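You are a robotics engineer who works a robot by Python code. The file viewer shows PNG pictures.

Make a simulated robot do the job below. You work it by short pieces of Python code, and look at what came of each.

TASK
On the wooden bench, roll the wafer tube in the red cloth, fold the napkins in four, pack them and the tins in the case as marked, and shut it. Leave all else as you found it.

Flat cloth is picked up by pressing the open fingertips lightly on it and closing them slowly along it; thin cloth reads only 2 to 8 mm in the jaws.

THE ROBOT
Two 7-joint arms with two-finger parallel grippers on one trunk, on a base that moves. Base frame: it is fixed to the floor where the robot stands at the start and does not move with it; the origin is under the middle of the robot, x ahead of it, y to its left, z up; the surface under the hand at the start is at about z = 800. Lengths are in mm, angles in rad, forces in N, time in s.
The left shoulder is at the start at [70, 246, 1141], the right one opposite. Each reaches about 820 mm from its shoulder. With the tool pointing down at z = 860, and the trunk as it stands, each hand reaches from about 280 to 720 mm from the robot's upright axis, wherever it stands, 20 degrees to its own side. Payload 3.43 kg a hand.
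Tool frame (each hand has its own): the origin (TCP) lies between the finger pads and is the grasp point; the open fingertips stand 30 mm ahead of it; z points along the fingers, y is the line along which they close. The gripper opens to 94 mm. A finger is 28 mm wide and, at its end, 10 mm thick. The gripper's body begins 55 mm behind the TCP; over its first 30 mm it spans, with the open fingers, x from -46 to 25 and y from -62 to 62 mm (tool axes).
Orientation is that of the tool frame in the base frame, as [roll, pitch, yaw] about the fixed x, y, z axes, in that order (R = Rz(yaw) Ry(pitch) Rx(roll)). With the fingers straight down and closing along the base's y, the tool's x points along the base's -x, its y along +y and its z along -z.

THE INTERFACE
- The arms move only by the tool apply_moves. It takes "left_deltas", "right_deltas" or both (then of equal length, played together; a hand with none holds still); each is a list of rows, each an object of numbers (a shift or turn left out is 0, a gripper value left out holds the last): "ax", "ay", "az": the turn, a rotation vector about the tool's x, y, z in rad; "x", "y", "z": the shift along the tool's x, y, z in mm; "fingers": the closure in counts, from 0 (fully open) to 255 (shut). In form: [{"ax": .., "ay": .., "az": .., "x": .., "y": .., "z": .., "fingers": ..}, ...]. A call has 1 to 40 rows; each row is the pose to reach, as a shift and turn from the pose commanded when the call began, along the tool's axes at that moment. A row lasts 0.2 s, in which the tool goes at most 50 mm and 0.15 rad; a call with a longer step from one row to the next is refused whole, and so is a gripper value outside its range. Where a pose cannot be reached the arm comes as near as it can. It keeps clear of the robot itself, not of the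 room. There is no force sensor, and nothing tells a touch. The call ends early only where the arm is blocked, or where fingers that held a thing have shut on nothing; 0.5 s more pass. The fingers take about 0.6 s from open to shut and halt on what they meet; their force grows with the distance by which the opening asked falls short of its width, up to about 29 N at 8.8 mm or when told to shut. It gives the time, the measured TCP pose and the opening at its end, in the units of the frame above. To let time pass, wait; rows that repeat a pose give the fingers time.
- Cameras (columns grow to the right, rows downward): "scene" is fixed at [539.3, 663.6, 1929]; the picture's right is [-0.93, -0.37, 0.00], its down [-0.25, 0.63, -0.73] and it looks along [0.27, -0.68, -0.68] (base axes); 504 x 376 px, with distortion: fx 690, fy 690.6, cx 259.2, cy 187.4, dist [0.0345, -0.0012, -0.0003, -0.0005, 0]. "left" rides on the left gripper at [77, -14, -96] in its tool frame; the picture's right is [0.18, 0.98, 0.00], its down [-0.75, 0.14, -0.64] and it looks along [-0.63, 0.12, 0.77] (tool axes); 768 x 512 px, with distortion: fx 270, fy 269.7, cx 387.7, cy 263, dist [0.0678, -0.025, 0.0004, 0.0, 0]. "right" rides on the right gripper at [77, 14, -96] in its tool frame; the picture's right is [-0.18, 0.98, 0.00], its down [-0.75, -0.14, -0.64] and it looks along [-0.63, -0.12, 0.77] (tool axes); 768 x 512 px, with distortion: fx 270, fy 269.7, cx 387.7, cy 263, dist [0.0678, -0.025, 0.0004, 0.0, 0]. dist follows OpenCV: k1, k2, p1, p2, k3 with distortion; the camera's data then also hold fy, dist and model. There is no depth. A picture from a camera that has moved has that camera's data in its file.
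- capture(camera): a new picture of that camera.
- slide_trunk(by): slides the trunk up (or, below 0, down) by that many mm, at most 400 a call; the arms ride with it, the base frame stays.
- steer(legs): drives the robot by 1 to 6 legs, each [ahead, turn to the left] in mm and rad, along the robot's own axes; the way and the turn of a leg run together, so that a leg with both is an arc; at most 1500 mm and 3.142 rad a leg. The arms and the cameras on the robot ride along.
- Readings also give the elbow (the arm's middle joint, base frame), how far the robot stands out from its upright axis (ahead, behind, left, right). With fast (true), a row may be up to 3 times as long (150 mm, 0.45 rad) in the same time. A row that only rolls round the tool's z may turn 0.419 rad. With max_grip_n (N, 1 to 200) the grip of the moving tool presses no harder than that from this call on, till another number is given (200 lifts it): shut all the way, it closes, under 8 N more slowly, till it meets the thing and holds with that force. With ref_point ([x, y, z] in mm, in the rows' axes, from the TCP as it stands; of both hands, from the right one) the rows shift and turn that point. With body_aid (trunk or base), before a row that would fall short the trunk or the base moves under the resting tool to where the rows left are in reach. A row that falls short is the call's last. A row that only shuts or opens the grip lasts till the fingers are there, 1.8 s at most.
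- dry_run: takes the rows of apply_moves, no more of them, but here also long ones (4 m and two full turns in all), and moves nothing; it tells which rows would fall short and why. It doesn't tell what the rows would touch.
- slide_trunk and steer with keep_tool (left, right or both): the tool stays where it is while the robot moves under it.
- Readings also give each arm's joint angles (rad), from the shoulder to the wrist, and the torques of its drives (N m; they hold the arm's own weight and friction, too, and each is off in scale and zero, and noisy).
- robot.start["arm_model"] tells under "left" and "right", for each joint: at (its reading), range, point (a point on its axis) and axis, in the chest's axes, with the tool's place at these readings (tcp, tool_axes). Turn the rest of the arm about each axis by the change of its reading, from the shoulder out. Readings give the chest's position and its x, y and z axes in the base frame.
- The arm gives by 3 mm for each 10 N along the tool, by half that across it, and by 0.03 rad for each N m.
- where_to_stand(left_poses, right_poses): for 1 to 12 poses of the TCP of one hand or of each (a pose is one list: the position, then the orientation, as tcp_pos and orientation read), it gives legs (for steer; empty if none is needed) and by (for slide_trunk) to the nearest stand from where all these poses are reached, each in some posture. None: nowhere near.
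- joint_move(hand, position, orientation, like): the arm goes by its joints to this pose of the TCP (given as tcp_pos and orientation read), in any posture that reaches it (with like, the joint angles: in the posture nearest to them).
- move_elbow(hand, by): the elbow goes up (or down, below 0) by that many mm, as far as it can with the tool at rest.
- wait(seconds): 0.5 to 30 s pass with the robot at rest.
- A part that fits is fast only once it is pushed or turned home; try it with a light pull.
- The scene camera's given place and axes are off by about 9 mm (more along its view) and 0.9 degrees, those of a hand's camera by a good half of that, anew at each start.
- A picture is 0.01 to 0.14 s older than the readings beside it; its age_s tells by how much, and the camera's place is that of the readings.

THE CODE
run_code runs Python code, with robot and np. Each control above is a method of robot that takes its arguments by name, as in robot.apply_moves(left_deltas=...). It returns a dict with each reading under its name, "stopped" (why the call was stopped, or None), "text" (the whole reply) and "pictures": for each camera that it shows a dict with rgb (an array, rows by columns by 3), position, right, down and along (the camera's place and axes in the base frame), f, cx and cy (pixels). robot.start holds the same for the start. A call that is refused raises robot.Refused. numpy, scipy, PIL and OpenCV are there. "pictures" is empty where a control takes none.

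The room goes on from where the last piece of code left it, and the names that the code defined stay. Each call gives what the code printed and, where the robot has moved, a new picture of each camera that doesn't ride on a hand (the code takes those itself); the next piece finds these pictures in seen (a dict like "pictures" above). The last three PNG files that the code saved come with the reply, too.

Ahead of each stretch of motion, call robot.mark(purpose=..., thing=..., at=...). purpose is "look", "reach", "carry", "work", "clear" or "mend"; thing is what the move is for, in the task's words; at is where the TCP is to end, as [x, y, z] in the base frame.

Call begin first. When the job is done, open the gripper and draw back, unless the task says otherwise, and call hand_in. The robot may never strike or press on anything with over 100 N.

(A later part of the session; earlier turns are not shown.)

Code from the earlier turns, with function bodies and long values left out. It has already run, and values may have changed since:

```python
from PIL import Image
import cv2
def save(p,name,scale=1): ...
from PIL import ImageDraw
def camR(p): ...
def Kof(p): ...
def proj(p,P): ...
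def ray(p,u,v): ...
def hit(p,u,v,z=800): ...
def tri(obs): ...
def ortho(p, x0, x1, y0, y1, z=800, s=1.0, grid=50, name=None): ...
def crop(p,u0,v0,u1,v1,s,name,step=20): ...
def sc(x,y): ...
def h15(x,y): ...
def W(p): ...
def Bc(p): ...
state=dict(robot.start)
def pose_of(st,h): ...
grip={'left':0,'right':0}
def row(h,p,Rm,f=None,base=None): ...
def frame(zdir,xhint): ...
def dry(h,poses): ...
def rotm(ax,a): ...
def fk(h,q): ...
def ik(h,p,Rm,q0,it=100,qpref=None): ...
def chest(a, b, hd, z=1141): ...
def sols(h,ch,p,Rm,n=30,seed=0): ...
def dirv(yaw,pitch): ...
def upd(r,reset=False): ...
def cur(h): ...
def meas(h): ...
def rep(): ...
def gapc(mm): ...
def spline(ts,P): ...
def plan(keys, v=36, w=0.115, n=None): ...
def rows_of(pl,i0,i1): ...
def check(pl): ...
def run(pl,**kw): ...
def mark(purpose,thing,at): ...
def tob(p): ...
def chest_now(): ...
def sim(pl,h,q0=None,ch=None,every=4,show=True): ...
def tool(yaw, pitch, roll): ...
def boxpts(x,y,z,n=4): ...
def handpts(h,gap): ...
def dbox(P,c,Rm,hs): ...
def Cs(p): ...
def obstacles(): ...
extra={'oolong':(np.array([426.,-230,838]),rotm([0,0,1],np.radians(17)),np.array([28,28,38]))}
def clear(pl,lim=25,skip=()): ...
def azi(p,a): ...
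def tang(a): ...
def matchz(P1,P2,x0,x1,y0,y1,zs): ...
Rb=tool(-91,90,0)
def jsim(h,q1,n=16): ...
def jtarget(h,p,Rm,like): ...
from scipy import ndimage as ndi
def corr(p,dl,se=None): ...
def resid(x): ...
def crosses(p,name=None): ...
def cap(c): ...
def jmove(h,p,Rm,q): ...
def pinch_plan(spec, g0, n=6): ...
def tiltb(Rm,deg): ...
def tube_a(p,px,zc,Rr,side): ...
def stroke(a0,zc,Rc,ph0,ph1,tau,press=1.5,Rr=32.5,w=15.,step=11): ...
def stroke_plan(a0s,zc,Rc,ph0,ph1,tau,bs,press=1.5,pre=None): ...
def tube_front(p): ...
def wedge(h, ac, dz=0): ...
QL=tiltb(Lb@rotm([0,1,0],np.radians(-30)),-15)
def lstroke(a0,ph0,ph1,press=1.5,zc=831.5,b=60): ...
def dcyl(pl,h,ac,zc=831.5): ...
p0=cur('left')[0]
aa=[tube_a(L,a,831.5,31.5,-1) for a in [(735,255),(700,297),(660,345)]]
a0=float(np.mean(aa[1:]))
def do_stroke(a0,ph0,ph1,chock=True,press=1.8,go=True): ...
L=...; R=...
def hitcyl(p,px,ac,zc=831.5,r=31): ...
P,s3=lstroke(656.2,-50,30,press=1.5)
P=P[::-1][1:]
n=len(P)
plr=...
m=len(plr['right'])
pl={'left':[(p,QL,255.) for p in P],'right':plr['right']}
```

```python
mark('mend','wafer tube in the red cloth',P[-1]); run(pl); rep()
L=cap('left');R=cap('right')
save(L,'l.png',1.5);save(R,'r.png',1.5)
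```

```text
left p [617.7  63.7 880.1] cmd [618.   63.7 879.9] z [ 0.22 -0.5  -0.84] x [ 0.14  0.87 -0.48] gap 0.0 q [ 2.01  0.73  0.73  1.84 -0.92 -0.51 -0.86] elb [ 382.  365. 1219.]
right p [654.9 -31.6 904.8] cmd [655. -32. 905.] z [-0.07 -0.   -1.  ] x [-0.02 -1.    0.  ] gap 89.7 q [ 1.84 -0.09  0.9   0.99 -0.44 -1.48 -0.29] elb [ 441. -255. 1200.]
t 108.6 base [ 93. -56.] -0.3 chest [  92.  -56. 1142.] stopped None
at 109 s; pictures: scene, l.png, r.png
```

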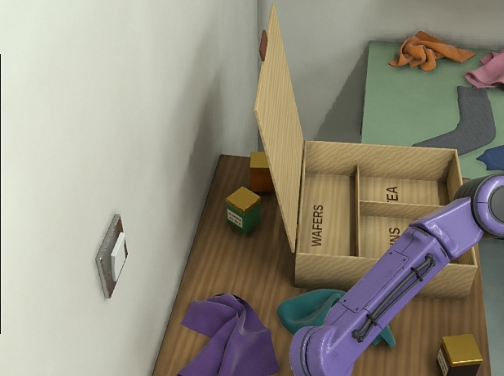

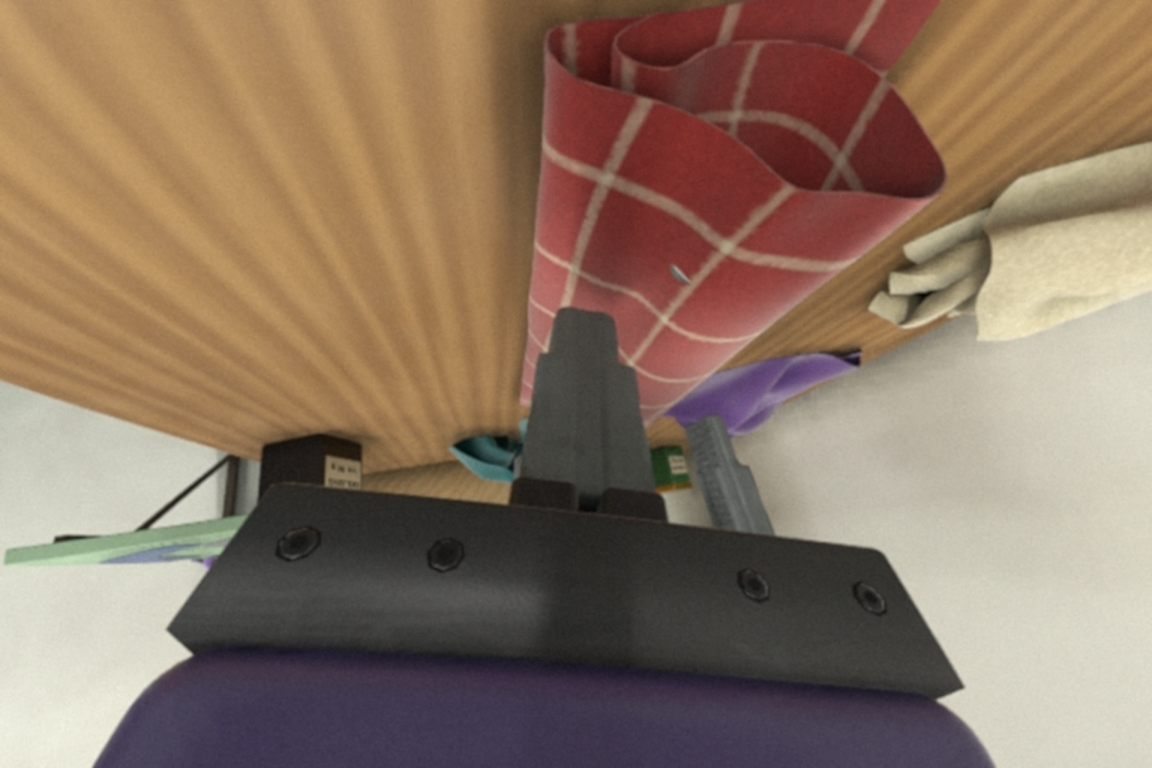

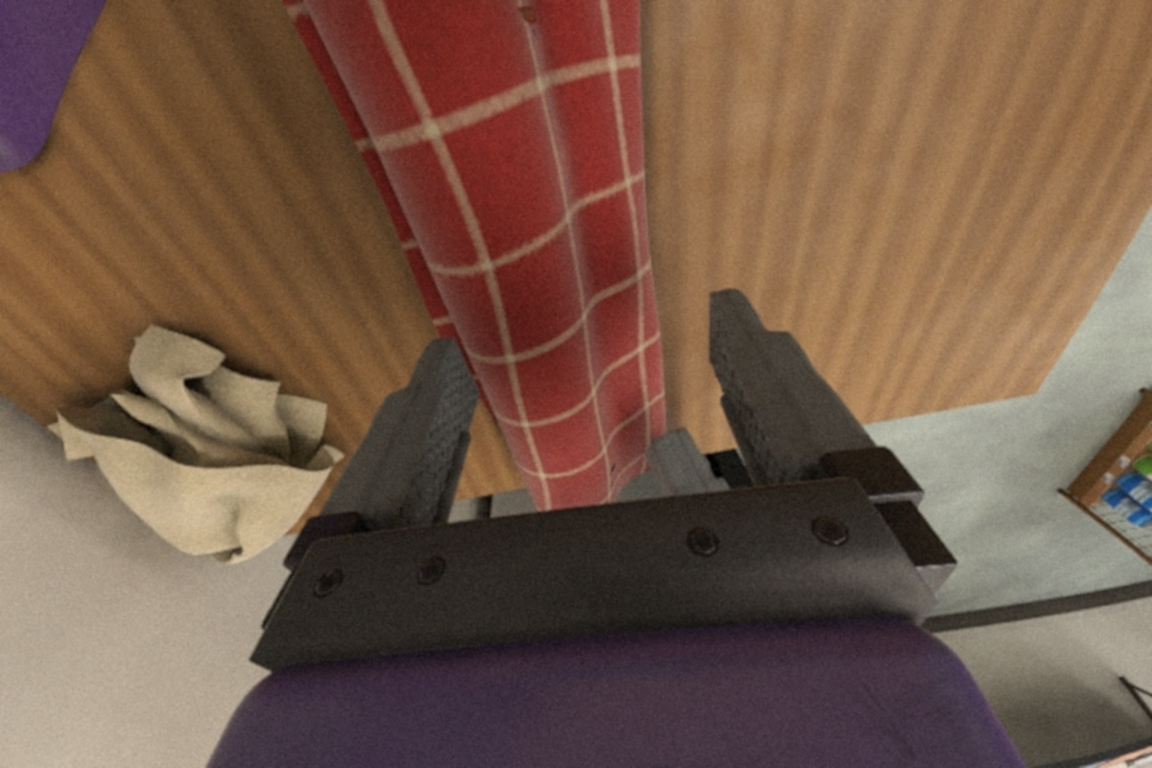

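```python
print([round(tube_a(R,a,831.5,31.5,-1),1) for a in [(345,90),(392,190),(437,285),(480,390),(530,485)]],[round(tube_a(L,a,831.5,31.5,-1),1) for a in [(800,305),(740,350),(690,392)]])
print(tri([(L,*h15(680,272)),(R,*h15(612,468))]))
print('tail',[hit(R,*h15(*a),801.3).round() for a in [(287,8),(357,145),(403,245),(437,322)]],hit(L,*h15(935,5),801.3))
print('loop',[hit(R,*h15(*a),808).round() for a in [(640,60),(645,178),(658,335)]],hit(L,*h15(545,148),808))
print('inner',hit(L,*h15(613,55),808),hit(L,*h15(735,5),802),hit(L,*h15(570,30),802))
crop(L,340,0,660,260,4,'l.png');
```

```text
[np.float64(677.2), np.float64(677.3), np.float64(677.4), np.float64(680.4), np.float64(677.6)] [np.float64(683.8), np.float64(680.5), np.float64(679.6)]
(array([654.49,  75.58, 848.4 ]), [0.1, 0.1])
tail [array([ 728., -141.,  801.]), array([ 727., -100.,  801.]), array([729., -59., 801.]), array([731., -17., 801.])] [722.36 120.35 801.3 ]
loop [array([ 610., -103.,  808.]), array([612., -64., 808.]), array([613.,  17., 808.])] [617.16  84.46 808.  ]
inner [633.04 109.83 808.  ] [664.03 117.99 802.  ] [622.86 111.17 802.  ]
at 109 s; pictures: l.png
```

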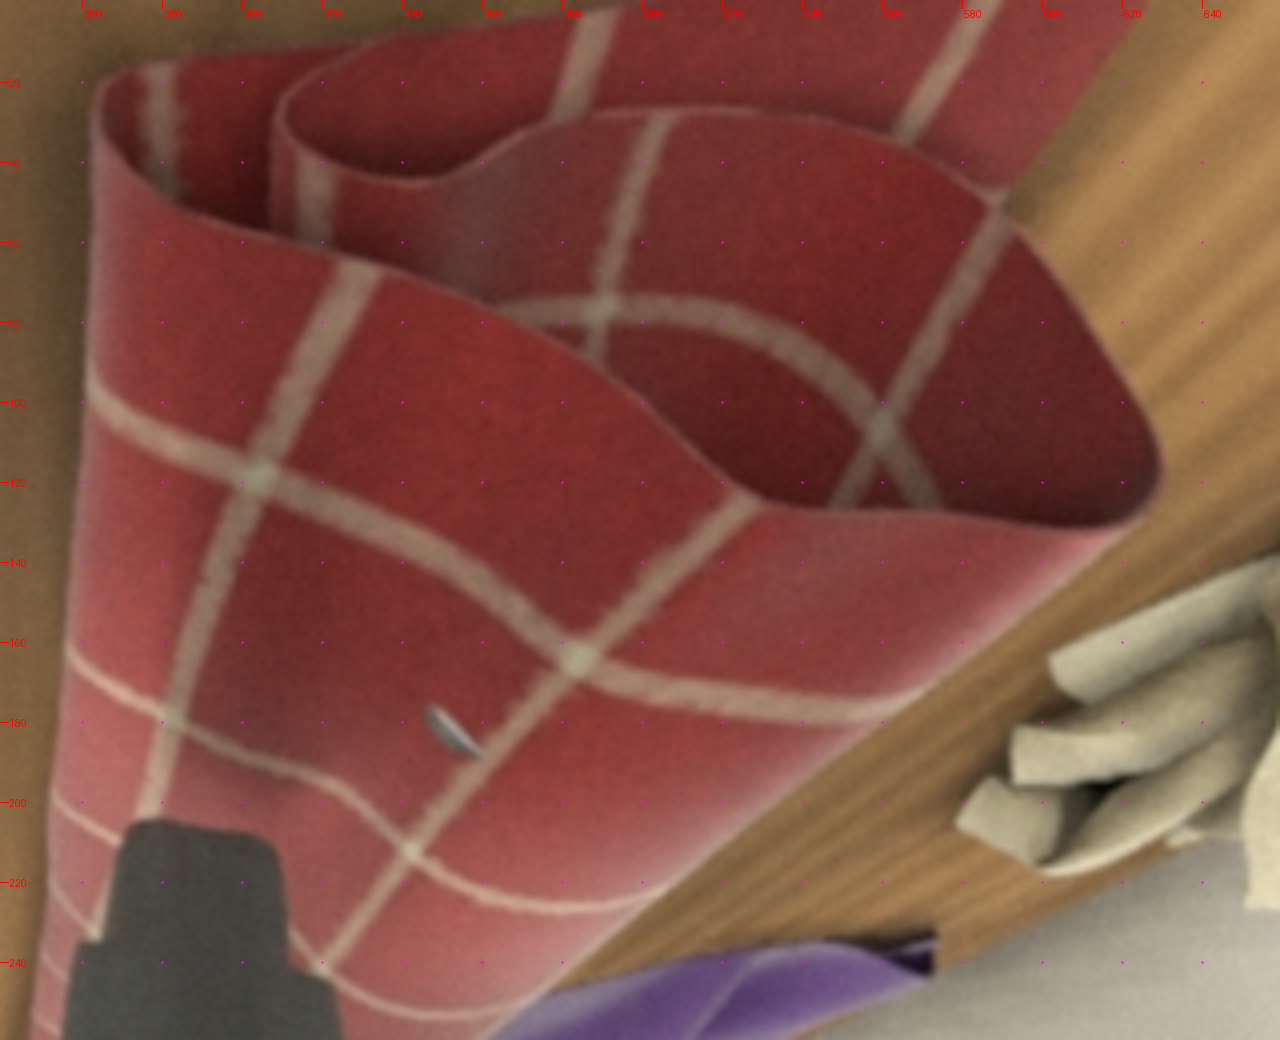

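```python
T,s3=stroke(0,831.5,31,-15,52,15,1.8,Rr=32.,step=10); a1=678-s3; print(s3,a1)
P=(T+[a1,60,0]-QL[:,2]*30-QL[:,0]*13)[::-1]
nr=np.array([np.sin(np.radians(52)),0,np.cos(np.radians(52))])
pl=plan({'left':[([622,63.7,900],None),([665,63.7,912],None),(P[0]+nr*12+[-4,0,10],None),(P[0],None)]},v=[16,28,28,8])
m=len(pl['left']); pl['left']+=[(p,QL,255.) for p in P[1:]]
n=len(P)-1; p0,Q0=cur('right')
pl['right']=[(p0,Q0,grip['right'])]*m+[(p0+(np.array([a1,-30,895])-p0)*(i+1)/n,Q0,grip['right']) for i in range(n)]
print(dcyl(pl,'left',678)[:m]); res=clear(pl,25)
if check(pl) and res['hands'][0]>15:
    mark('mend','wafer tube in the red cloth',P[-1]); run(pl); rep()
    L=cap('left');R=cap('right')
    save(L,'l.png',1.5);save(R,'r.png',1.5)
```

```text
52.41985916275843 625.5801408372415
[18.0, 23.0, 19.9, 16.7, 11.6, 11.6, 5.6, -1.0, -4.8]
clear {'hands': (31, 1)}
20 rows: every row is in reach
left p [602.5  64.  890. ] cmd [602.4  63.7 889.2] z [ 0.22 -0.5  -0.84] x [ 0.14  0.87 -0.48] gap 0.0 q [ 2.08  0.75  0.7   1.92 -0.96 -0.5  -0.8 ] elb [ 373.  371. 1229.]
right p [625.7 -29.7 894.6] cmd [625.6 -30.  895. ] z [-0.07 -0.   -1.  ] x [-0.02 -1.    0.  ] gap 89.7 q [ 1.9  -0.06  0.88  1.17 -0.48 -1.37 -0.24] elb [ 440. -266. 1215.]
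t 113.2 base [ 93. -56.] -0.3 chest [  92.  -56. 1140.] stopped None
at 113 s; pictures: scene, l.png, r.png
```

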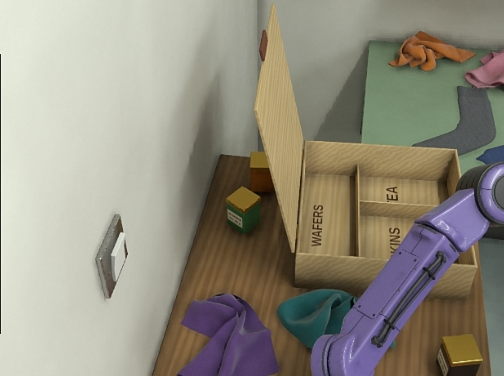

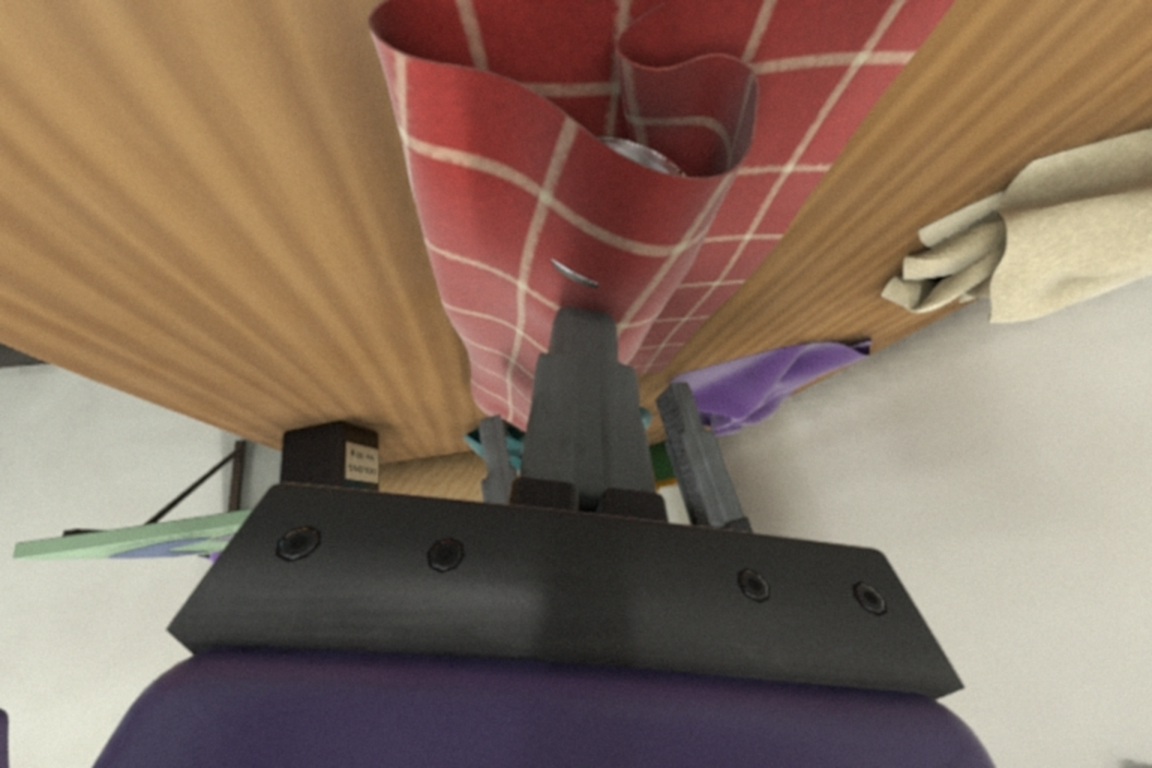

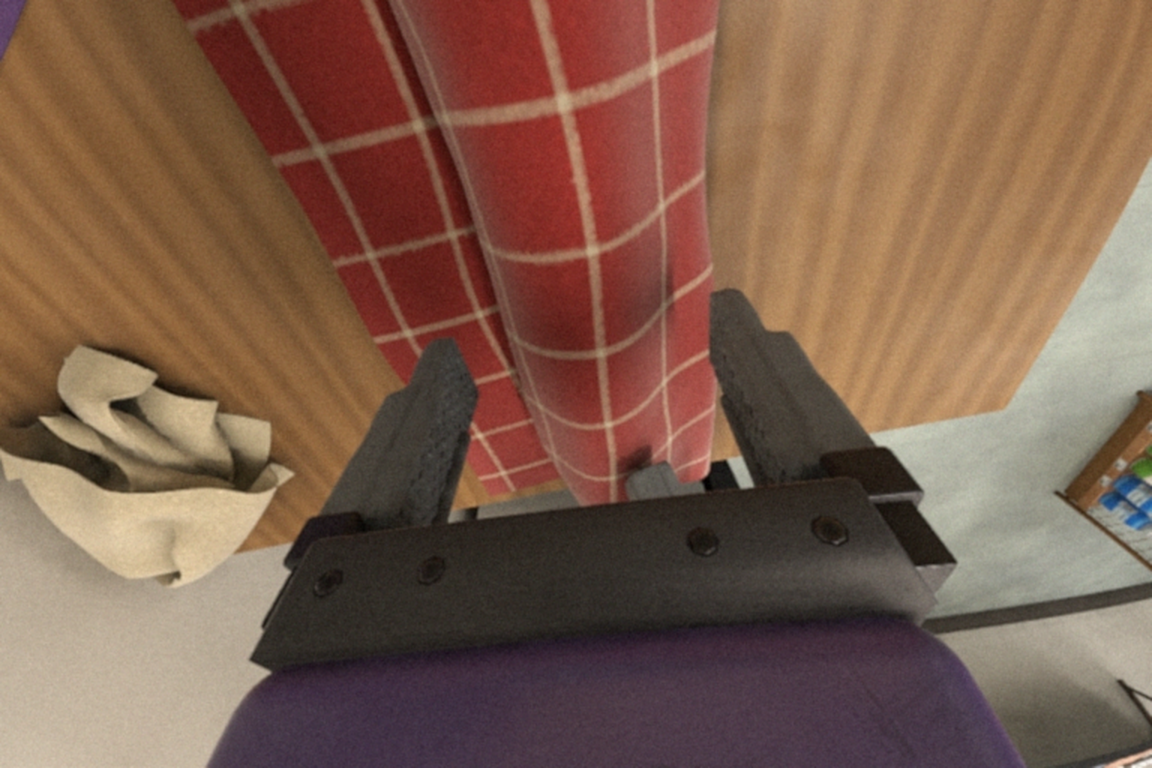

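```python
ac=float(np.mean([tube_a(R,a,831.5,32,-1) for a in [(442,120),(487,255),(517,340)]])); print(ac)
def rollpose(a,z,t,b=-26,d=18):
    Q=tiltb(Rb,t); return (np.array([a,b,z])-Q[:,2]*d,Q)
mark('mend','wafer tube in the red cloth',rollpose(ac,832,4)[0])
pl=plan({'right':[rollpose(ac,832,4)]},v=14); ok=check(pl)
if ok and abs(ac-626)<7:
    run(pl); run(plan({'right':[(None,None,0)]}),max_grip_n=14); print(state['right_finger_gap'])
    pL0=cur('left')[0]
    pl=plan({'left':[(pL0+[-6,22,22],None),(pL0+[-30,45,50],None),([535,115,940],None),([520,112,935],None)],'right':[rollpose(ac,832,4),rollpose(ac-12,862,-8),rollpose(585,880,-24),rollpose(552,874,-30)]},v=[16,16,18,16])
    clear(pl,20)
    if check(pl): run(pl,max_grip_n=14)
    rep()
    L=cap('left');R=cap('right')
    save(L,'l.png',1.5);save(R,'r.png',1.5)
```

```text
620.9295688611692
4 rows: every row is in reach
61.4
clear {('right', 'fing', 'bench'): (19.3, 0), 'hands': (35, 0)}
11 rows: every row is in reach
left p [520.  112.8 934.8] cmd [520. 112. 935.] z [ 0.22 -0.5  -0.84] x [ 0.14  0.87 -0.48] gap 0.0 q [ 2.43  1.09  0.48  2.27 -1.09 -0.66 -0.67] elb [ 280.  439. 1234.]
right p [543.  -25.2 889.1] cmd [543.  -26.  889.6] z [ 0.5  -0.   -0.87] x [-0.02 -1.   -0.  ] gap 61.4 q [ 2.34 -0.23  0.74  1.91 -1.42 -0.77  0.7 ] elb [ 375. -219. 1318.]
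t 119.0 base [ 93. -56.] -0.3 chest [  92.  -56. 1141.] stopped None
at 119 s; pictures: scene, l.png, r.png
```

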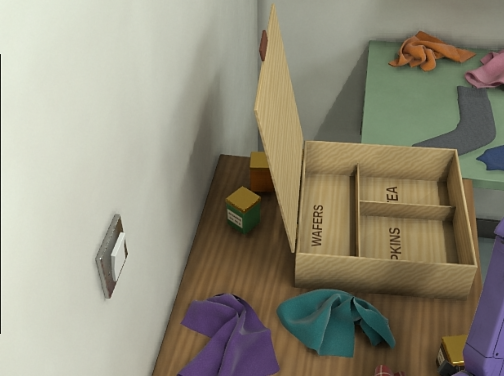

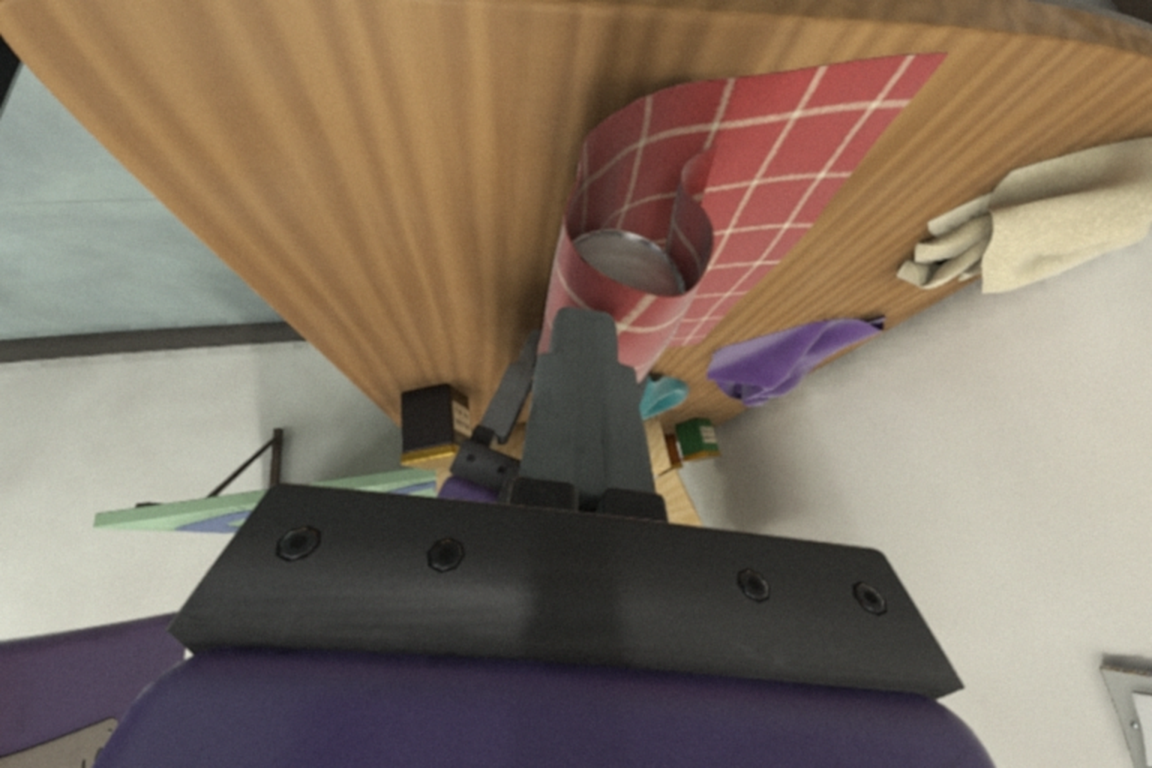

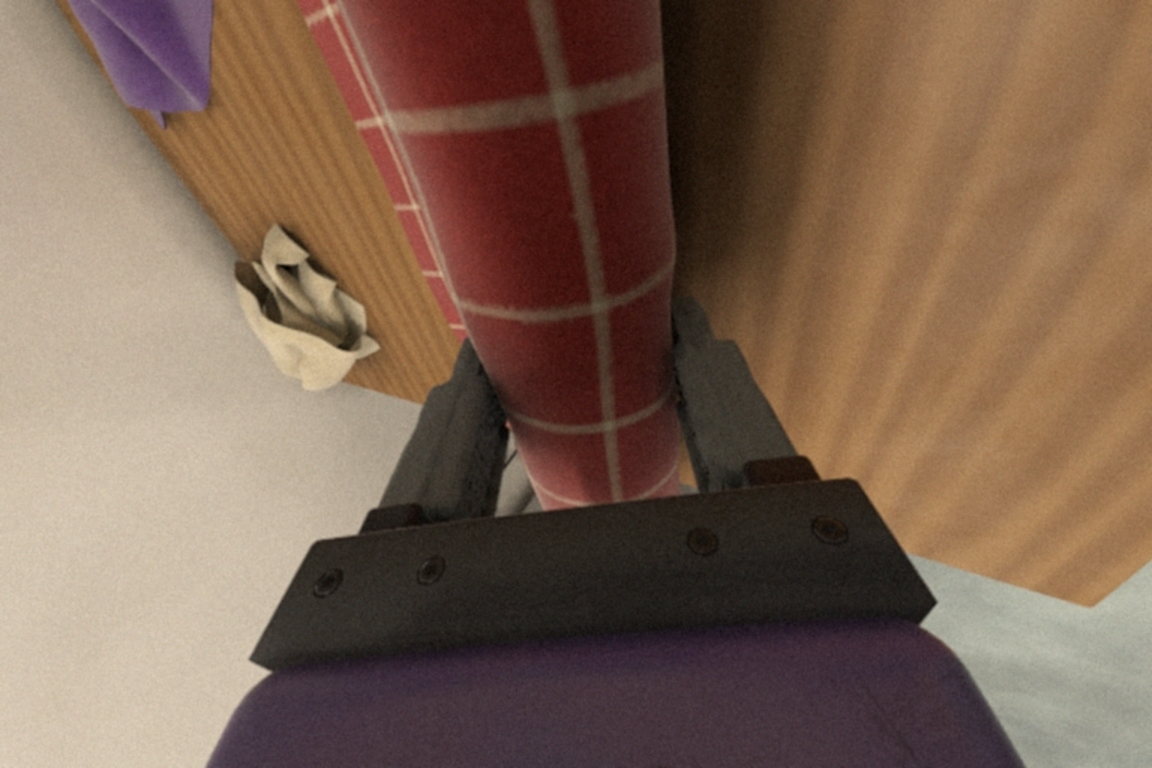

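```python
def profile(p,b,a0,a1,z0,z1,s=4,grid=20):
    A,Z=np.meshgrid(a0+(np.arange(int((a1-a0)*s))+.5)/s,z1-(np.arange(int((z1-z0)*s))+.5)/s)
    uv=proj(p,np.stack([A,np.full_like(A,b),Z],-1)).astype(np.float32)
    I=Image.fromarray(cv2.remap(p['rgb'],uv[...,0],uv[...,1],cv2.INTER_CUBIC)); D=ImageDraw.Draw(I,'RGBA')
    for a in range(int(np.ceil(a0/grid))*grid,a1,grid): D.line([((a-a0)*s,0),((a-a0)*s,I.height)],fill=(255,255,255,60)); D.text(((a-a0)*s+2,2),str(a),fill=(0,255,255,255))
    for z in range(int(np.ceil(z0/grid))*grid,z1,grid): D.line([(0,(z1-z)*s),(I.width,(z1-z)*s)],fill=(255,255,255,60)); D.text((2,(z1-z)*s-11),str(z),fill=(255,255,0,255))
    return I
print(hit(L,*h15(947,53),801.3))
profile(L,116,490,750,780,930).save('m.png'); crop(L,350,20,560,260,4.5,'l.png');
```

```text
[708.24 126.2  801.3 ]
at 119 s; pictures: m.png, l.png
```

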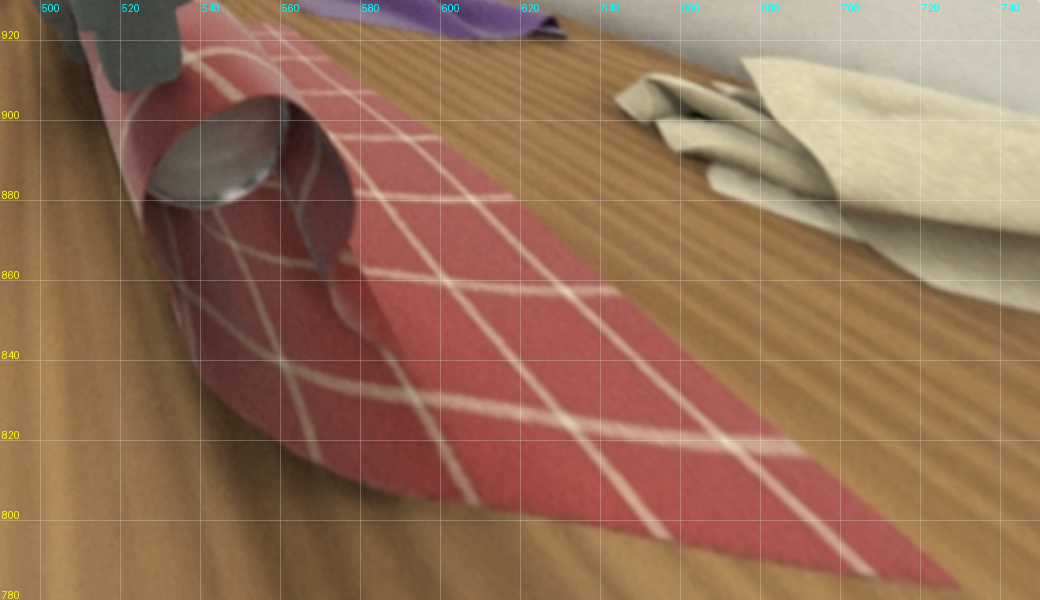

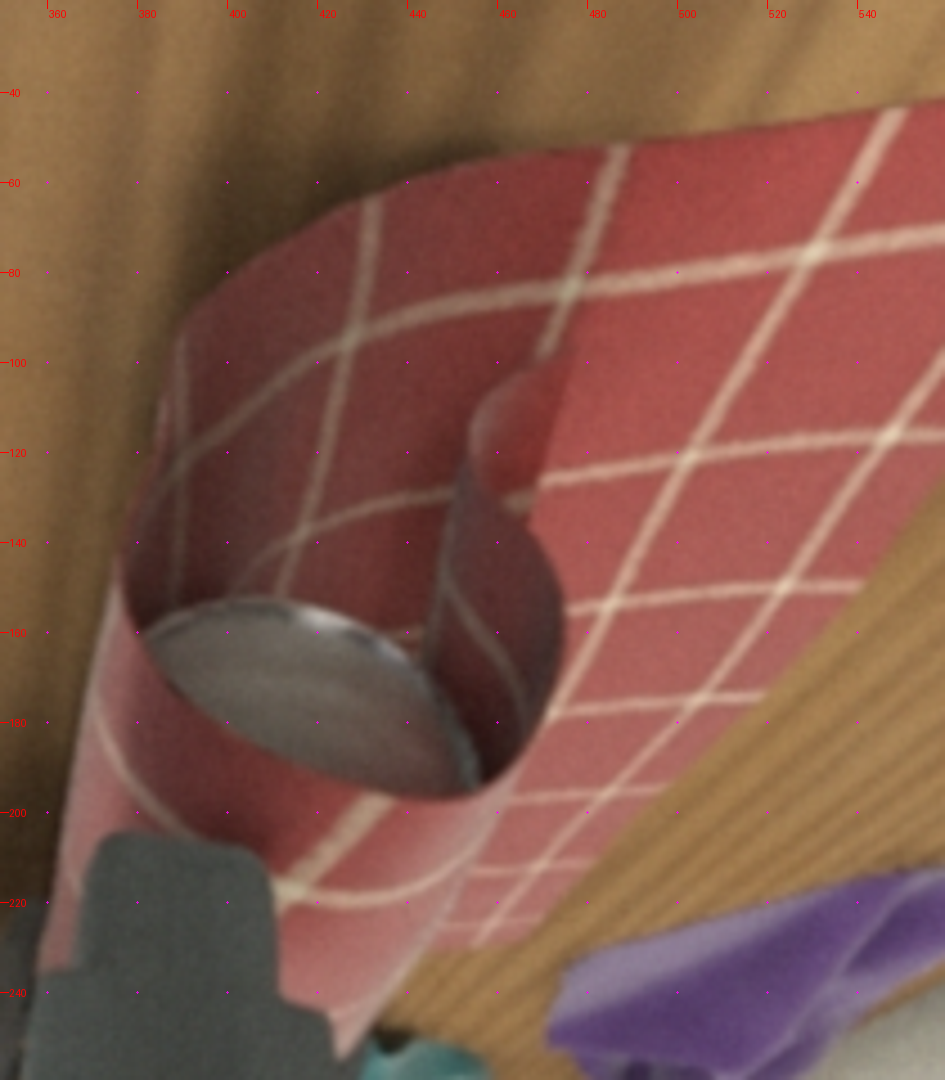

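```python
a1=535+32*np.radians(45)
P,s3=lstroke(a1,-50,22,press=1.8); nr=np.array([np.sin(np.radians(-50)),0,np.cos(np.radians(-50))])
pl=plan({'right':[rollpose(537,848,-30),rollpose(535,838,-28),rollpose(535+32*np.radians(10),833,-20),rollpose(a1,832.8,15),rollpose(a1,832.8,15)],
 'left':[([512,105,925],None),([508,95,915],None),([508,85,905],None),(P[0]+nr*12+[0,4,4],None),(P[0],None)]},v=[12,7,7,9,7],w=0.12)
res=clear(pl,20)
if check(pl) and res['hands'][0]>15:
    mark('mend','wafer tube in the red cloth',pl['right'][-1][0]); run(pl,max_grip_n=14); rep()
    L=cap('left');R=cap('right')
    save(L,'l.png',1.5);save(R,'r.png',1.5)
```

```text
clear {('right', 'fing', 'bench'): (18.2, 8), 'hands': (27, 17)}
18 rows: every row is in reach
left p [521.7  63.5 879.9] cmd [522.2  63.7 879.7] z [ 0.22 -0.5  -0.84] x [ 0.14  0.87 -0.48] gap 0.0 q [ 2.22  0.8   0.52  2.22 -1.41 -0.36 -0.4 ] elb [ 349.  386. 1248.]
right p [565.3 -25.8 850. ] cmd [564.8 -26.  850.2] z [-0.26  0.   -0.96] x [-0.02 -1.    0.  ] gap 61.4 q [ 1.76 -0.01  0.96  1.24 -0.48 -1.44 -0.16] elb [ 448. -278. 1180.]
t 123.3 base [ 93. -56.] -0.3 chest [  92.  -56. 1141.] stopped None
at 123 s; pictures: scene, l.png, r.png
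```

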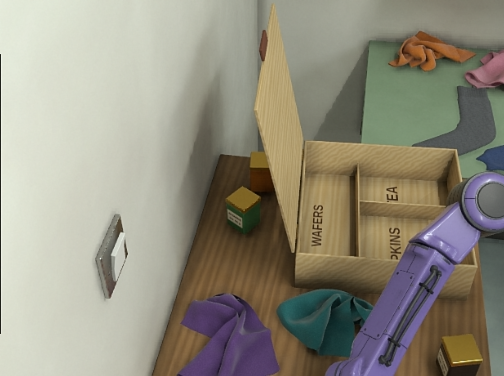

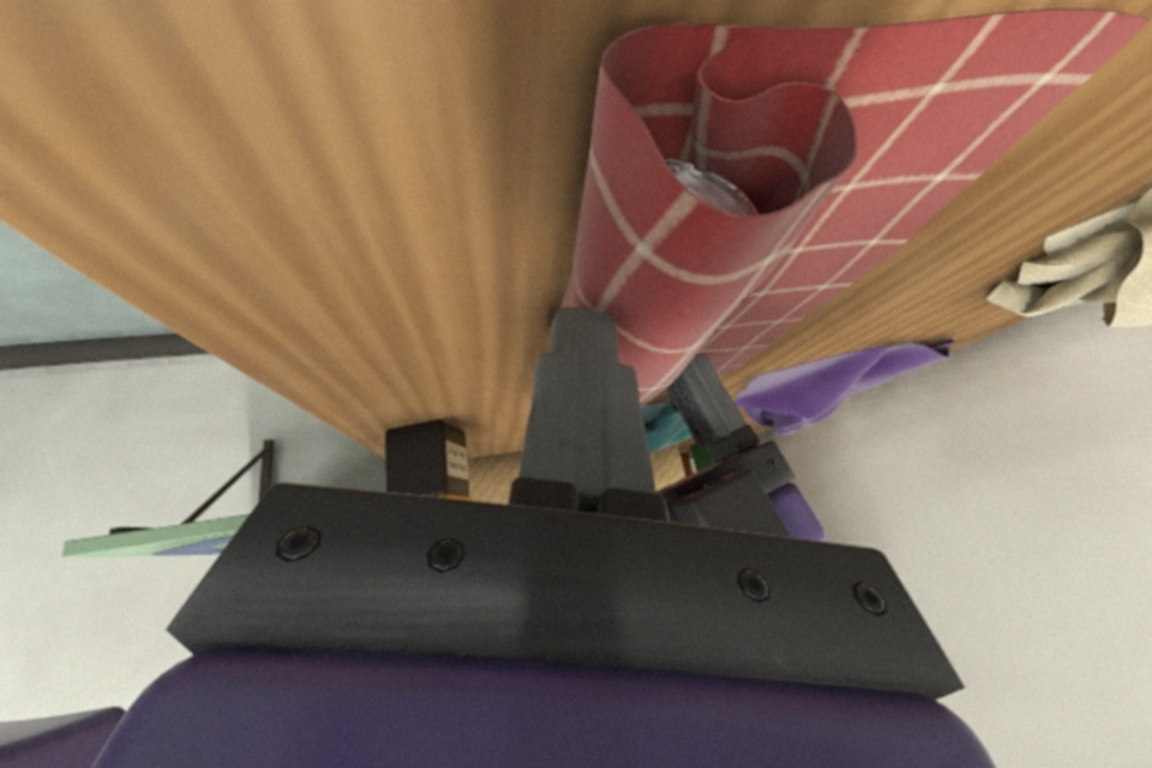

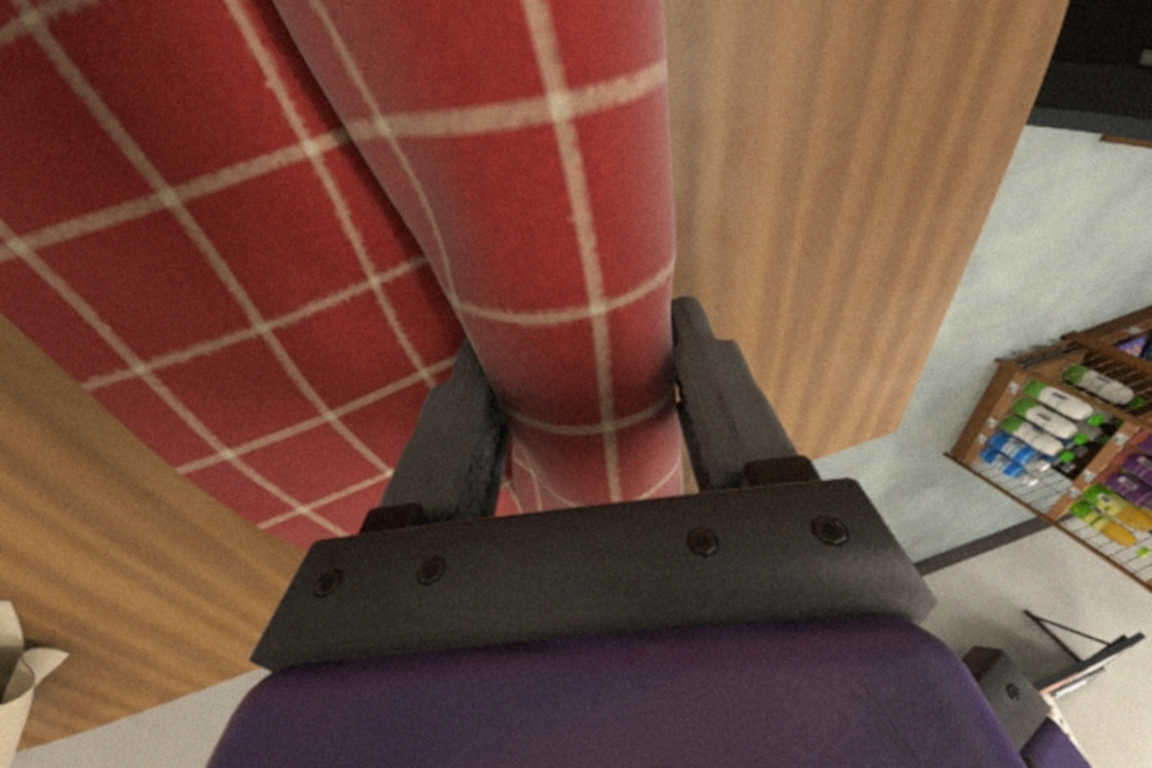

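```python
def cage(a,t=-12): return rollpose(a+2,838,t)
def stroke2(a0,ph0,ph1,press=1.8,pre=None,t=-12):
    P,s3=lstroke(a0,ph0,ph1,press=press); n=len(P)-1
    pl=pre or {'left':[],'right':[]}
    pl['left']+=[(p,QL,255.) for p in P[1:]]
    pl['right']+=[cage(a0+s3*(i+1)/n,t)+(0.,) for i in range(n)]
    return pl,a0+s3
pre=plan({'right':[rollpose(a1,834,13)+(94,),cage(a1)+(94,)],'left':[(None,None),(None,None)]},n=[2,0],w=0.14)
pl,a2=stroke2(a1,-50,24,pre=pre); print(a2)
res=clear(pl,20)
if check(pl) and res['hands'][0]>15:
    mark('work','wafer tube in the red cloth',pl['left'][-1][0]); run(pl); rep()
    L=cap('left');R=cap('right')
    save(L,'l.png',1.5);save(R,'r.png',1.5)
```

```text
616.4621379159441
clear {('right', 'fing', 'bench'): (9.4, 1), 'hands': (21, 3)}
18 rows: every row is in reach
left p [626.9  63.  893.5] cmd [627.2  63.7 891.5] z [ 0.22 -0.5  -0.84] x [ 0.15  0.86 -0.48] gap 0.0 q [ 1.98  0.76  0.81  1.82 -0.92 -0.59 -0.82] elb [ 380.  371. 1212.]
right p [614.1 -26.  855.3] cmd [614.7 -26.  855.6] z [ 0.2  -0.   -0.98] x [-0.01 -1.    0.  ] gap 94.0 q [ 1.93 -0.05  0.83  1.44 -0.97 -1.02  0.01] elb [ 437. -269. 1226.]
t 127.3 base [ 93. -56.] -0.3 chest [  92.  -56. 1142.] stopped None
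at 127 s; pictures: scene, l.png, r.png
```

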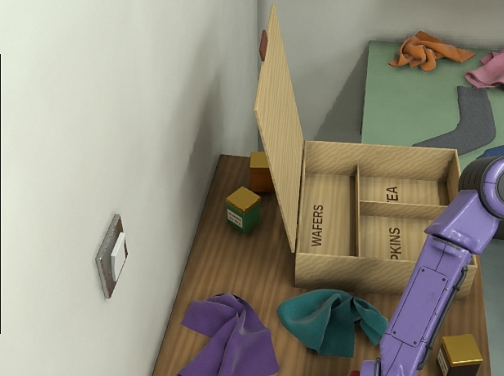

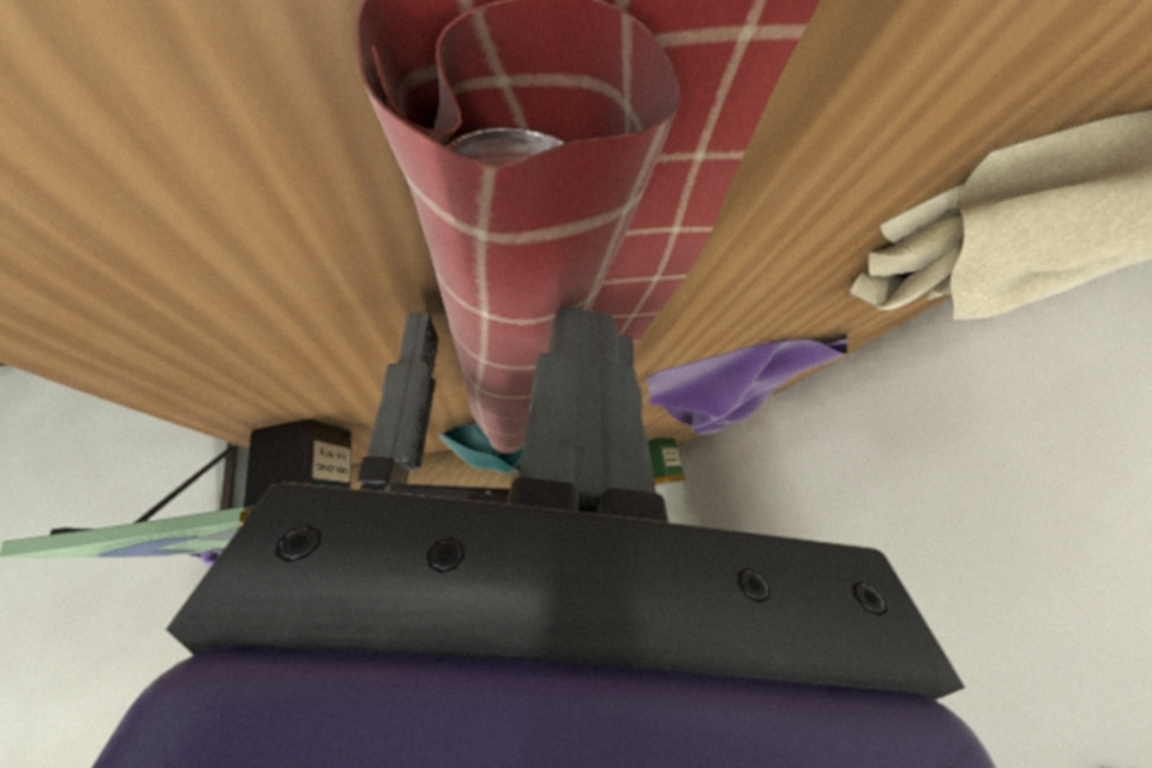

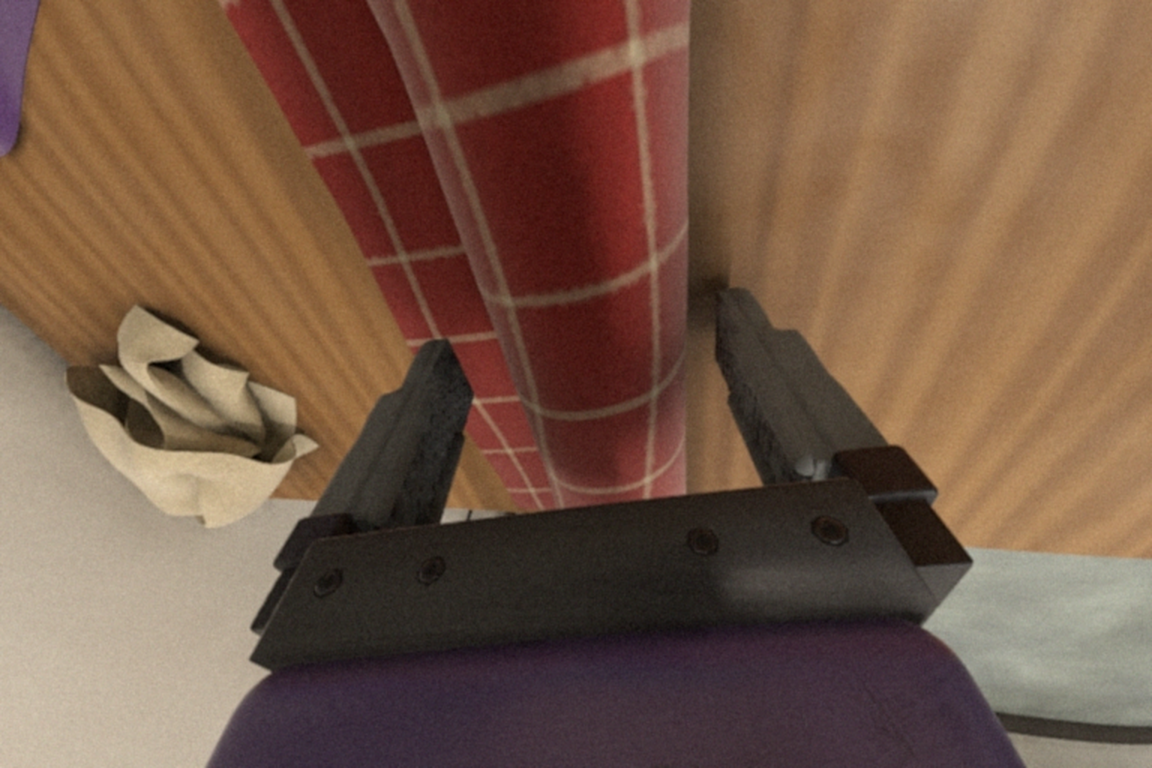

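```python
def roll_a(p):
    # rear silhouette of the red roll in the right camera, on rows through the middle
    im=p['rgb'].astype(int); red=(im[...,0]>1.45*im[...,1])&(im[...,0]>1.45*im[...,2])&(im[...,1]<1.25*im[...,2]+6)
    o=[]
    for v in (110,140,170):
        r_=ndi.binary_closing(red[v],np.ones(9)); u=np.nonzero(r_[:520])[0].max()
        o.append(tube_a(p,((u+.67)*1.5,(v+.17)*1.5),832,32.5,1))
    return np.round(o,1)
def next_stroke(a0,ph0,ph1,t=-14):
    p0=cur('left')[0]; P,_=lstroke(a0,ph0,ph1); nr=np.array([np.sin(np.radians(ph0)),0,np.cos(np.radians(ph0))])
    mark('work','wafer tube in the red cloth',P[0])
    run(plan({'left':[(p0+[1,0,11],None),(p0+[-30,0,20],None),(P[0]+nr*17+[0,0,8],None)]},v=[6,24,24]))
    R=cap('right'); am=roll_a(R); print('roll at',am)
    a0=float(np.median(am)) if abs(np.median(am)-a0)<16 else None
    if a0 is None: return None
    P,_=lstroke(a0,ph0,ph1,press=1.3)
    pre=plan({'left':[(P[0],None)],'right':[cage(a0,t)]},v=8)
    pl,a2=stroke2(a0,ph0,ph1,pre=pre,press=1.3,t=t); res=clear(pl,15)
    if check(pl) and res['hands'][0]>15:
        mark('work','wafer tube in the red cloth',pl['left'][-1][0]); run(pl); rep(); return a2
print(roll_a(R))
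a3=next_stroke(a2,-50,18,t=-16); print(a3)
L=cap('left');R=cap('right'); print(roll_a(R))
save(L,'l.png',1.5);save(R,'r.png',1.5)
```

```text
[614.1 612.8 614.4]
roll at [611.5 612.3 613.3]
clear {('right', 'fing', 'bench'): (10.7, 13), 'hands': (21, 0)}
14 rows: every row is in reach
left p [673.   63.3 894.2] cmd [673.4  63.7 893.1] z [ 0.22 -0.5  -0.84] x [ 0.14  0.87 -0.48] gap 0.0 q [ 1.87  0.69  0.91  1.61 -0.79 -0.7  -0.94] elb [ 398.  354. 1195.]
right p [661.7 -26.2 855. ] cmd [662.3 -26.  855.3] z [ 0.27  0.   -0.96] x [-0.02 -1.   -0.  ] gap 94.0 q [ 1.87 -0.08  0.82  1.27 -1.   -1.01 -0.06] elb [ 440. -262. 1207.]
t 132.2 base [ 93. -56.] -0.3 chest [  92.  -56. 1141.] stopped None
665.2783645233966
[661.7 660.8 651.9]
at 132 s; pictures: scene, l.png, r.png
```

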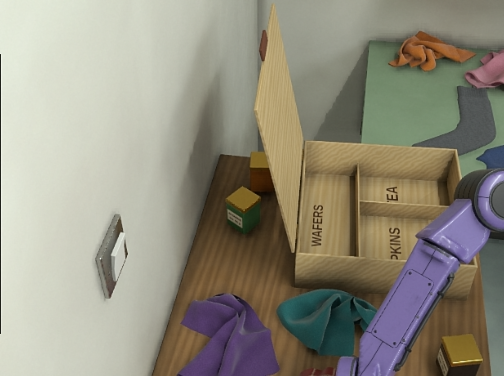

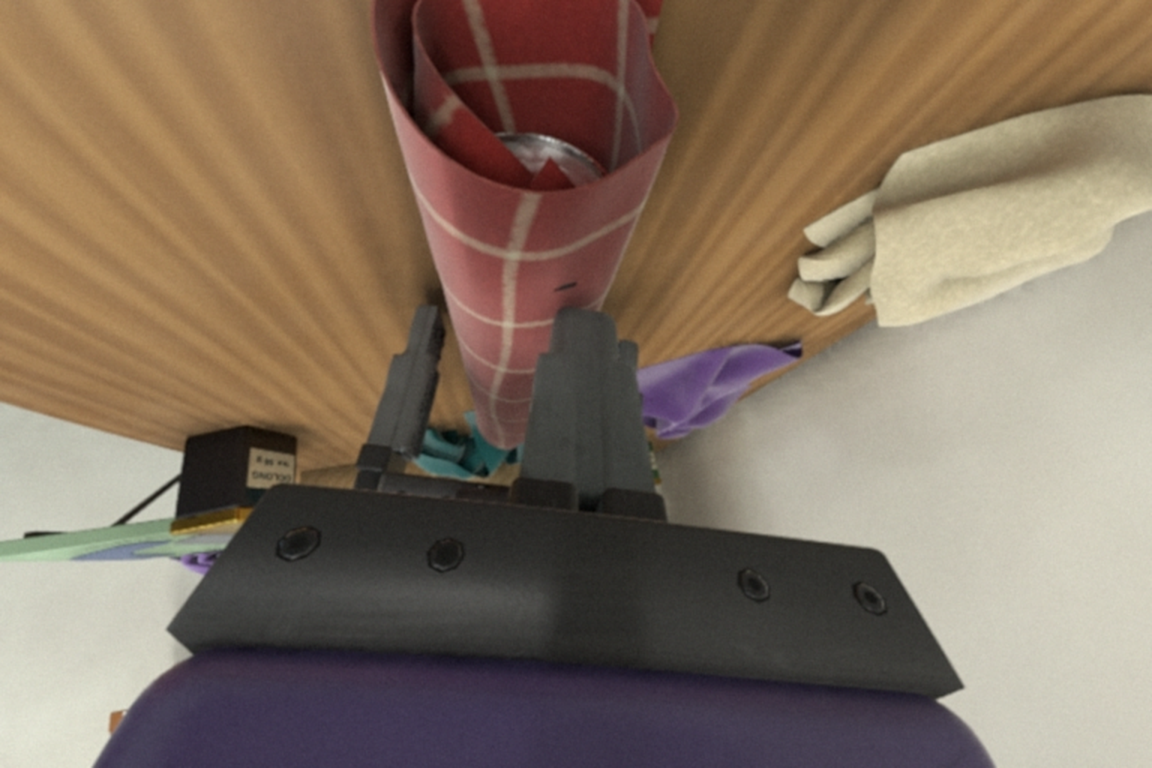

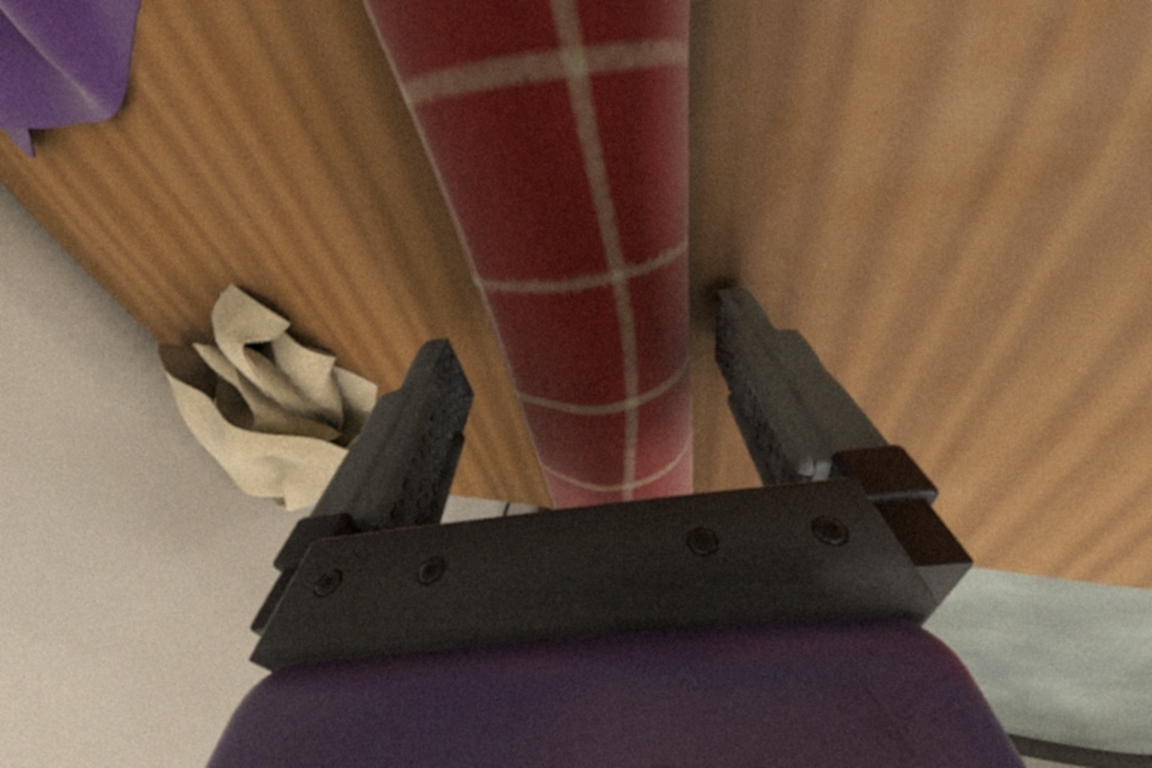

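```python
a4=next_stroke(662,-52,20,t=-20); print(a4)
L=cap('left');R=cap('right'); print(roll_a(R))
save(L,'l.png',1.5);save(R,'r.png',1.5)
```

```text
roll at [649.8 650.9 651.1]
clear {('right', 'fing', 'bench'): (7.1, 2), 'hands': (22, 0)}
15 rows: every row is in reach
left p [714.9  63.2 894.4] cmd [715.2  63.7 892.7] z [ 0.22 -0.5  -0.84] x [ 0.14  0.87 -0.48] gap 0.0 q [ 1.77  0.61  1.02  1.39 -0.7  -0.8  -1.01] elb [ 415.  334. 1175.]
right p [701.8 -26.2 854.8] cmd [702.  -26.  854.9] z [ 0.34  0.   -0.94] x [-0.02 -1.   -0.01] gap 94.0 q [ 1.81 -0.11  0.82  1.11 -1.03 -1.   -0.13] elb [ 443. -252. 1188.]
t 137.4 base [ 93. -56.] -0.3 chest [  92.  -56. 1141.] stopped None
706.1123859659493
[699.1 699.4 697.4]
at 137 s; pictures: scene, l.png, r.png
```

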